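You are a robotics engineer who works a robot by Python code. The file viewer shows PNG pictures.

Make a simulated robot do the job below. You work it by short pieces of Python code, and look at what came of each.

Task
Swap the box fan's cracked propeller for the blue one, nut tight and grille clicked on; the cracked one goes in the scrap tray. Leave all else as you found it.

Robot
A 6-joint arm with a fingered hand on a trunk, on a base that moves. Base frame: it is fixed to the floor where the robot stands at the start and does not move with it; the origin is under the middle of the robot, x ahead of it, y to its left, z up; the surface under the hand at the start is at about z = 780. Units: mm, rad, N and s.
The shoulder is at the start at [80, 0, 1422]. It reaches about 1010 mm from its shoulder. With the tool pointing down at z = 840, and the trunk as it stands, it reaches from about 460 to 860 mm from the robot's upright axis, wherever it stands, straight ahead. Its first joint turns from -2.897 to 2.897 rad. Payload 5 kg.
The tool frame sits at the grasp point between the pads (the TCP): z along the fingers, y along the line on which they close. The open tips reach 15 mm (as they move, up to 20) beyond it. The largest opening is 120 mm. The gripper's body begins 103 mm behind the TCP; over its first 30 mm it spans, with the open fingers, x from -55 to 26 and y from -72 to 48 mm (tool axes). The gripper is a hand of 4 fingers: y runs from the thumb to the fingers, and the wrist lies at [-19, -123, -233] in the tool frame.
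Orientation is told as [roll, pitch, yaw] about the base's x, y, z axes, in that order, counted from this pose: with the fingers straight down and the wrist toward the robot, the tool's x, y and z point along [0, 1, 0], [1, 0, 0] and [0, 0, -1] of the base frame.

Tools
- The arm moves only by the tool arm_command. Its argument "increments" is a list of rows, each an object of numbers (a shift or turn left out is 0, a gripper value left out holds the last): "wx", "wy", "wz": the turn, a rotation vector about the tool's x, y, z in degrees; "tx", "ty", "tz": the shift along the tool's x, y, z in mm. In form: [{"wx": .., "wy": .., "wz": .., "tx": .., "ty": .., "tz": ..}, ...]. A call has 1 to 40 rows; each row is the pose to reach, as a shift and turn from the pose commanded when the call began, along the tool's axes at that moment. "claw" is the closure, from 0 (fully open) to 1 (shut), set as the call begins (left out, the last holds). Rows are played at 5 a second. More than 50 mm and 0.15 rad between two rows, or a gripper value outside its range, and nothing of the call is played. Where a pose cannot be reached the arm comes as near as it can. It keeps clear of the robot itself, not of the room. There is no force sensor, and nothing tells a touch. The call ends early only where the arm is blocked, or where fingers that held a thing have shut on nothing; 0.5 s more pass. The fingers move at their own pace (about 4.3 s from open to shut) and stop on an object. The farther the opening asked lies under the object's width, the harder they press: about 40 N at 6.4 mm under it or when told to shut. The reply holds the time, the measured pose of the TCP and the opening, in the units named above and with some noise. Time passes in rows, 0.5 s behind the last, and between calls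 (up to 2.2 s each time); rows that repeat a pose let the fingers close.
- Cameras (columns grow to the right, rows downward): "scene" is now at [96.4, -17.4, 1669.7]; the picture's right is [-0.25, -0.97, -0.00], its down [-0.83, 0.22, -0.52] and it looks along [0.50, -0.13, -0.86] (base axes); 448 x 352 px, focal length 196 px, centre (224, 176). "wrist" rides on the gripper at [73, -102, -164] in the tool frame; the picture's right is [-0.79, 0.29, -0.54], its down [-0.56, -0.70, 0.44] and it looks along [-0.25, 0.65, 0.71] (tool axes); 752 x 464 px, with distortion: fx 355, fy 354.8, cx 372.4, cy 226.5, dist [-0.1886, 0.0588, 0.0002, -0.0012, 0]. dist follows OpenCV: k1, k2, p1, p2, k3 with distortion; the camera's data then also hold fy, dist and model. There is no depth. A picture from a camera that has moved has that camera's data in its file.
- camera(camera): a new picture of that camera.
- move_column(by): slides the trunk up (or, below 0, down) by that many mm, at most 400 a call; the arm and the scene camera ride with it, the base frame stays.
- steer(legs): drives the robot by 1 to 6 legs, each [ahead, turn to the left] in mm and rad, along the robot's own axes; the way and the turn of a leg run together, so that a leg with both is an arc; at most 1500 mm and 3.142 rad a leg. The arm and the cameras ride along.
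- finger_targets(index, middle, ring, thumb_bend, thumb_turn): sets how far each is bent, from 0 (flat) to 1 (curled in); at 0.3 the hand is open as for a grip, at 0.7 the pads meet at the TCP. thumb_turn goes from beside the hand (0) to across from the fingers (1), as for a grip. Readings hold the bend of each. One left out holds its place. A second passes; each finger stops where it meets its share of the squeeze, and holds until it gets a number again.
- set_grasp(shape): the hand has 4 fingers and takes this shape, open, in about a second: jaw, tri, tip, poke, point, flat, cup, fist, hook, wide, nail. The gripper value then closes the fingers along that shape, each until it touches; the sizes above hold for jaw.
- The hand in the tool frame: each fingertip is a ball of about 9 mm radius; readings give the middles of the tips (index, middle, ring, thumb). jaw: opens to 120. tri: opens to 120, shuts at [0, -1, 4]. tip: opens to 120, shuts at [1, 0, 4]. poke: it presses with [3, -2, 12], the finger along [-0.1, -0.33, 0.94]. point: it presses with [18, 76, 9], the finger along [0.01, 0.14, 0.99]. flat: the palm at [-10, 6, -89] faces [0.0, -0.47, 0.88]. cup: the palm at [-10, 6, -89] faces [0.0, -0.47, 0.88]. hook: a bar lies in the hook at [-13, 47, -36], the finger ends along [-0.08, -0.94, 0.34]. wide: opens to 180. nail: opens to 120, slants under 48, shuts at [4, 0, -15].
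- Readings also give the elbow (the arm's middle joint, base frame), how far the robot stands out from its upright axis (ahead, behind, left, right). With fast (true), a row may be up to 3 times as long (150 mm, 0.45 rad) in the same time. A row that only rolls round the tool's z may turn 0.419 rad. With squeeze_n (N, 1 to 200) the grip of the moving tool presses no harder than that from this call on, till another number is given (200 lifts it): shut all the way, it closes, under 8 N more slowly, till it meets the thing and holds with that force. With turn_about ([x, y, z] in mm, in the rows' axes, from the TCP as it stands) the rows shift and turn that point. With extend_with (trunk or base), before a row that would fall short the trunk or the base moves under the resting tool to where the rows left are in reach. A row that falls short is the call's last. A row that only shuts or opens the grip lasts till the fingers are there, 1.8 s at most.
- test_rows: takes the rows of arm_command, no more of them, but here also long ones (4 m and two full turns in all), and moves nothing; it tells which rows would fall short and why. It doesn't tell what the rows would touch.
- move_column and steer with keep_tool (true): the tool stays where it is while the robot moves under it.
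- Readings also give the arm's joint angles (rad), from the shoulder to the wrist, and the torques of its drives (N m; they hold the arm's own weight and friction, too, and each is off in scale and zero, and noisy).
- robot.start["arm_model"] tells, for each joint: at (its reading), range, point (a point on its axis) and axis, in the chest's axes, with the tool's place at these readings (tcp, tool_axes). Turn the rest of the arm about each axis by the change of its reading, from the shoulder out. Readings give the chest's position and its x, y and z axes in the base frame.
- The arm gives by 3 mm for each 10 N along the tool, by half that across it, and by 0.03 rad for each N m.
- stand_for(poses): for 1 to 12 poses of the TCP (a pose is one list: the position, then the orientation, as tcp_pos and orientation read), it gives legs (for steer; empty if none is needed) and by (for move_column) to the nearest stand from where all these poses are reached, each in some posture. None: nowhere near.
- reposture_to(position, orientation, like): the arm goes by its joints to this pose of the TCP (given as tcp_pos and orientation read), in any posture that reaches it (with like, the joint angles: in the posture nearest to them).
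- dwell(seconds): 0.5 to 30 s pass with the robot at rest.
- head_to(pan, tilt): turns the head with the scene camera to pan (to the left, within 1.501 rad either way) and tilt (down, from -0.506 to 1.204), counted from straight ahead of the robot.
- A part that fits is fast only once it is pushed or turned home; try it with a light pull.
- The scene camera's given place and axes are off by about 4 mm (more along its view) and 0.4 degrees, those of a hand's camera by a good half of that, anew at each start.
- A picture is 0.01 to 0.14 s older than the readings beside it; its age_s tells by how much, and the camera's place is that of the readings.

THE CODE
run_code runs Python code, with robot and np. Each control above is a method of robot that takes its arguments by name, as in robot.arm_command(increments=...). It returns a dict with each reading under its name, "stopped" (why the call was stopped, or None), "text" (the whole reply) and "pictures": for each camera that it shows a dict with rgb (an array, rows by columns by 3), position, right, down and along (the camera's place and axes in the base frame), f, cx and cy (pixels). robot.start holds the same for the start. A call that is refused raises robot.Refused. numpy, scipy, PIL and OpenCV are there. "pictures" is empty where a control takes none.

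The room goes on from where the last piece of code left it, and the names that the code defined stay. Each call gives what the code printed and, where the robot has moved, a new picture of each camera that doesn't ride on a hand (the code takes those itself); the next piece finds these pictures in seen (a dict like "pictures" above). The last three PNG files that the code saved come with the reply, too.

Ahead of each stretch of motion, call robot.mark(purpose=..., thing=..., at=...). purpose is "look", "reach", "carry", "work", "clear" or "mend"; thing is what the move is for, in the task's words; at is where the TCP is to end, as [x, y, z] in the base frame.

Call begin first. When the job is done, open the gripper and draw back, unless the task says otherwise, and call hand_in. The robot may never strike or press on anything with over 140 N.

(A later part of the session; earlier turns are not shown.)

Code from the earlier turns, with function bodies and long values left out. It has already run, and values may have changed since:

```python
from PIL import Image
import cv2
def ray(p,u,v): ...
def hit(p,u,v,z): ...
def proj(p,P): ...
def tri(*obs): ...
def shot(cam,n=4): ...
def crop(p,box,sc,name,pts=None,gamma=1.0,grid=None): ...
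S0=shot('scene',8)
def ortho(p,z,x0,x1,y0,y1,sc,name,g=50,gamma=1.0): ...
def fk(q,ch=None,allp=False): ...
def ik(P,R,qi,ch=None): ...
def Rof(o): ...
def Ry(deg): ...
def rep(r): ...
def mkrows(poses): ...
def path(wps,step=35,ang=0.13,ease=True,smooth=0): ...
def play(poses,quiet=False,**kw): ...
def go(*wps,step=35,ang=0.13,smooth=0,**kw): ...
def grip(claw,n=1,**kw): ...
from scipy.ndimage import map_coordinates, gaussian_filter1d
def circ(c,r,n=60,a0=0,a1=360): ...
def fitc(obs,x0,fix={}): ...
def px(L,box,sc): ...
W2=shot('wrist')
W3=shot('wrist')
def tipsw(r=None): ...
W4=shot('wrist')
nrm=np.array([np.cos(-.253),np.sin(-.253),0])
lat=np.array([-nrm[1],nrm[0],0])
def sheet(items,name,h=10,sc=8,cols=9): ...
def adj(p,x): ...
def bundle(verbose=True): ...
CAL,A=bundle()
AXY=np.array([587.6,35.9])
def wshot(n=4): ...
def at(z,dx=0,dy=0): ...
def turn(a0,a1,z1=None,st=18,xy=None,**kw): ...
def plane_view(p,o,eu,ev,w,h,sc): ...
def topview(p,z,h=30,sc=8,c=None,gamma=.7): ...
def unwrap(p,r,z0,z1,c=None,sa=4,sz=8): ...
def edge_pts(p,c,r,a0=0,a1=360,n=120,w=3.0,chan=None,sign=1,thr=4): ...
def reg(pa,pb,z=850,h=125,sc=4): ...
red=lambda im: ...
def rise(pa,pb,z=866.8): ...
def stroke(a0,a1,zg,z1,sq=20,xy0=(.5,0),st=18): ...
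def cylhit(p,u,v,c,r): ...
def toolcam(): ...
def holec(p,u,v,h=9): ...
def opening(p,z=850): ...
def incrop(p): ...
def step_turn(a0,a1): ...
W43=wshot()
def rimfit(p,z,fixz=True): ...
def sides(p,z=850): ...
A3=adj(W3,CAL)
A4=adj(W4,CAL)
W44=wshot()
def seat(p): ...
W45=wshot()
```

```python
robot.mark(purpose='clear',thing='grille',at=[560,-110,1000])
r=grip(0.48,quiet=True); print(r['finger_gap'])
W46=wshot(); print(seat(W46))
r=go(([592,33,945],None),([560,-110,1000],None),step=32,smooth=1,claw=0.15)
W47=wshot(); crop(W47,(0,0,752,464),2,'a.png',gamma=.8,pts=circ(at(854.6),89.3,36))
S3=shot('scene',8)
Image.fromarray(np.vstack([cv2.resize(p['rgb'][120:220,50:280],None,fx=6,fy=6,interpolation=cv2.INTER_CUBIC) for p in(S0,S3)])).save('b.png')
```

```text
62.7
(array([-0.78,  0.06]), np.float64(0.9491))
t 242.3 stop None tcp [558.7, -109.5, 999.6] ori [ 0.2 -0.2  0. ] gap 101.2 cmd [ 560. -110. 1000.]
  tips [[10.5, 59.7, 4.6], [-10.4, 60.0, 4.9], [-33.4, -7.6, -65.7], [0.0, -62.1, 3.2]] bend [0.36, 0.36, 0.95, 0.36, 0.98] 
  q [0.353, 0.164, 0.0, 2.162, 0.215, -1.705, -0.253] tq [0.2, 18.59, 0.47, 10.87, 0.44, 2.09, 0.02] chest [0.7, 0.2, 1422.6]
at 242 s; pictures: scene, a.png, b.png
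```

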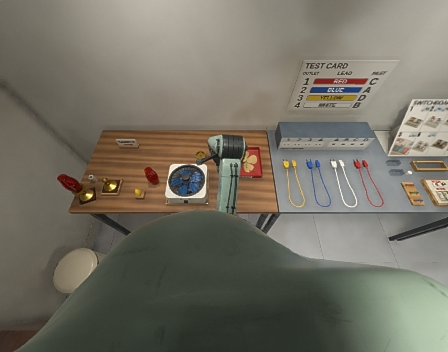

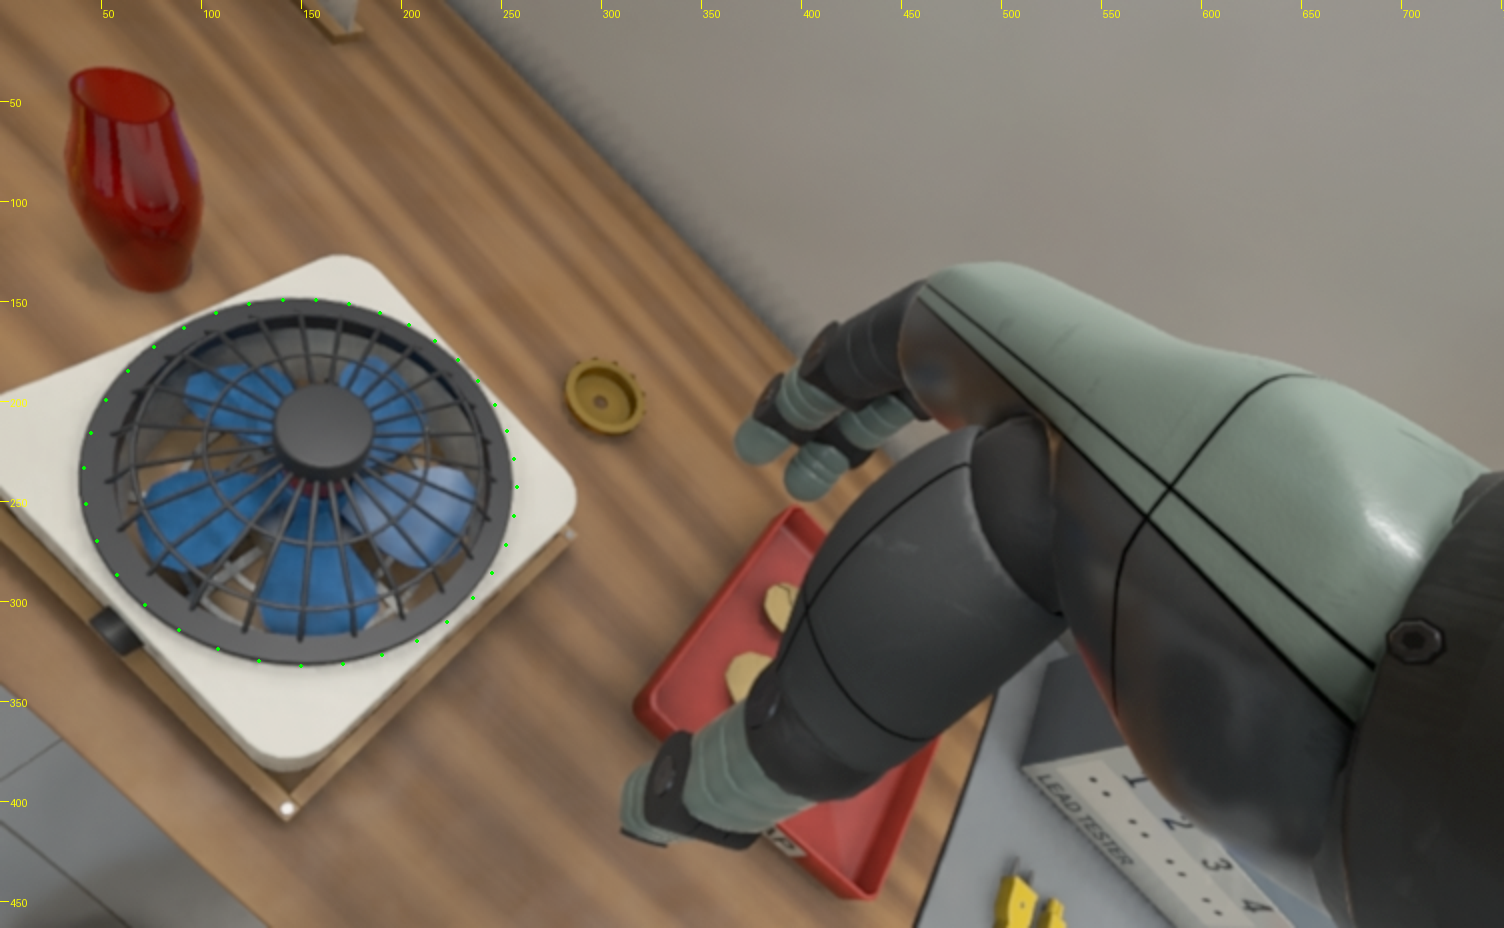

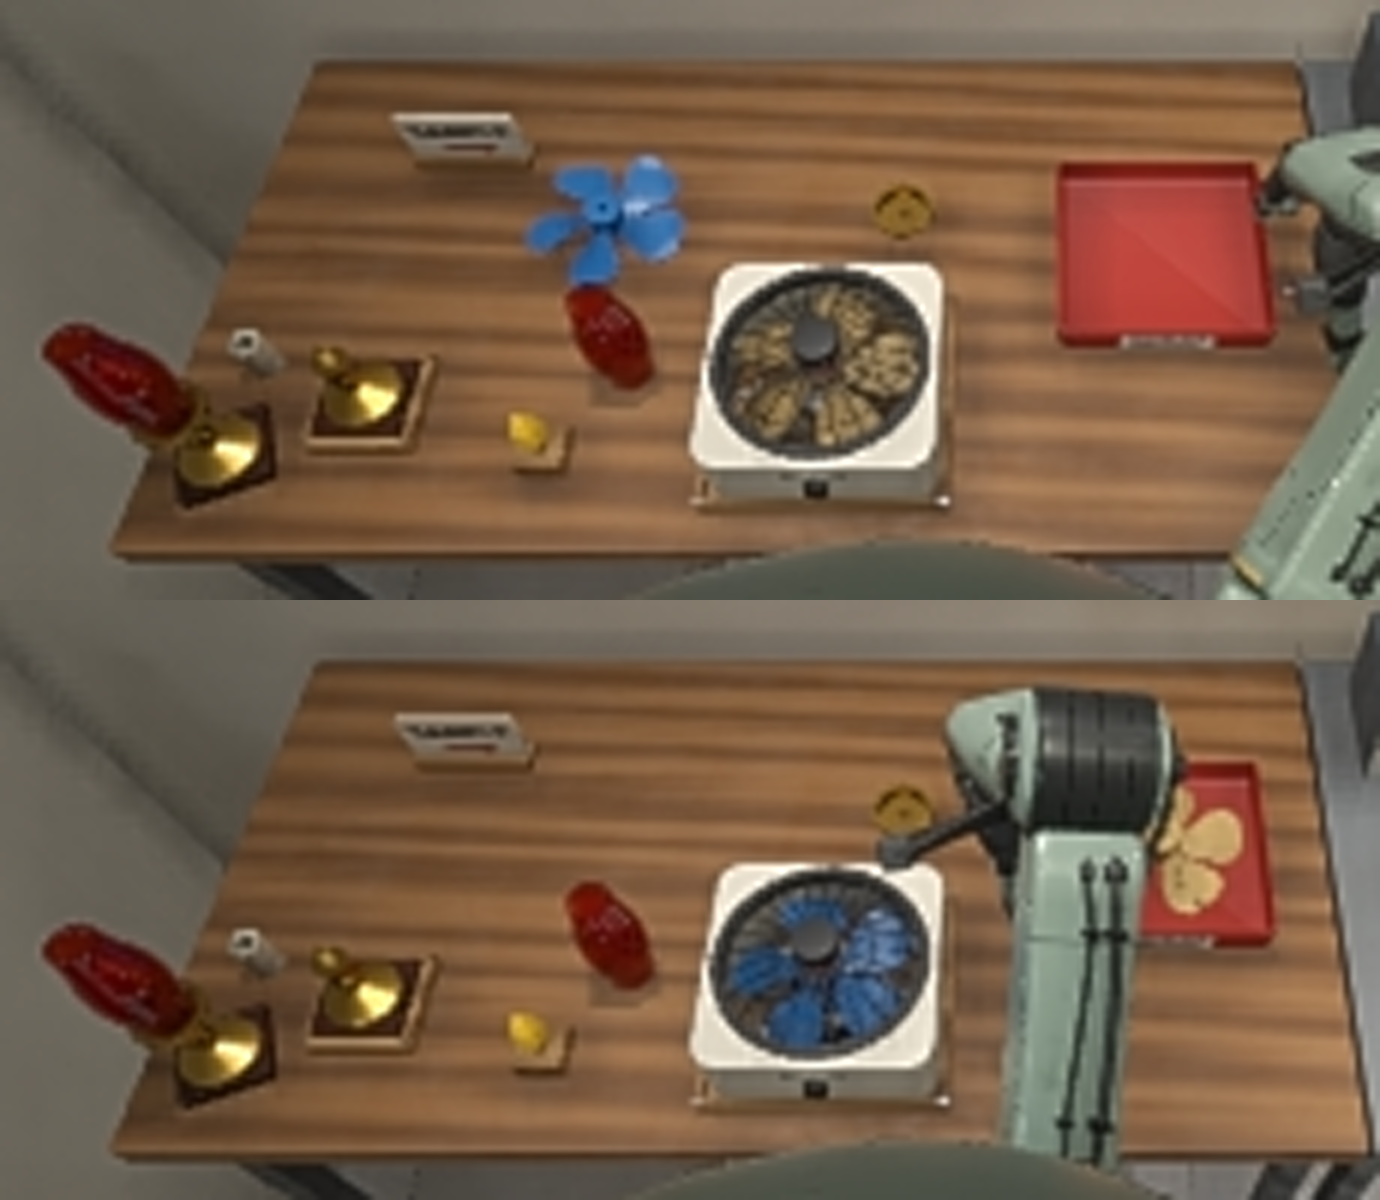

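Request:
hand_in()

```text
Handed in.
```

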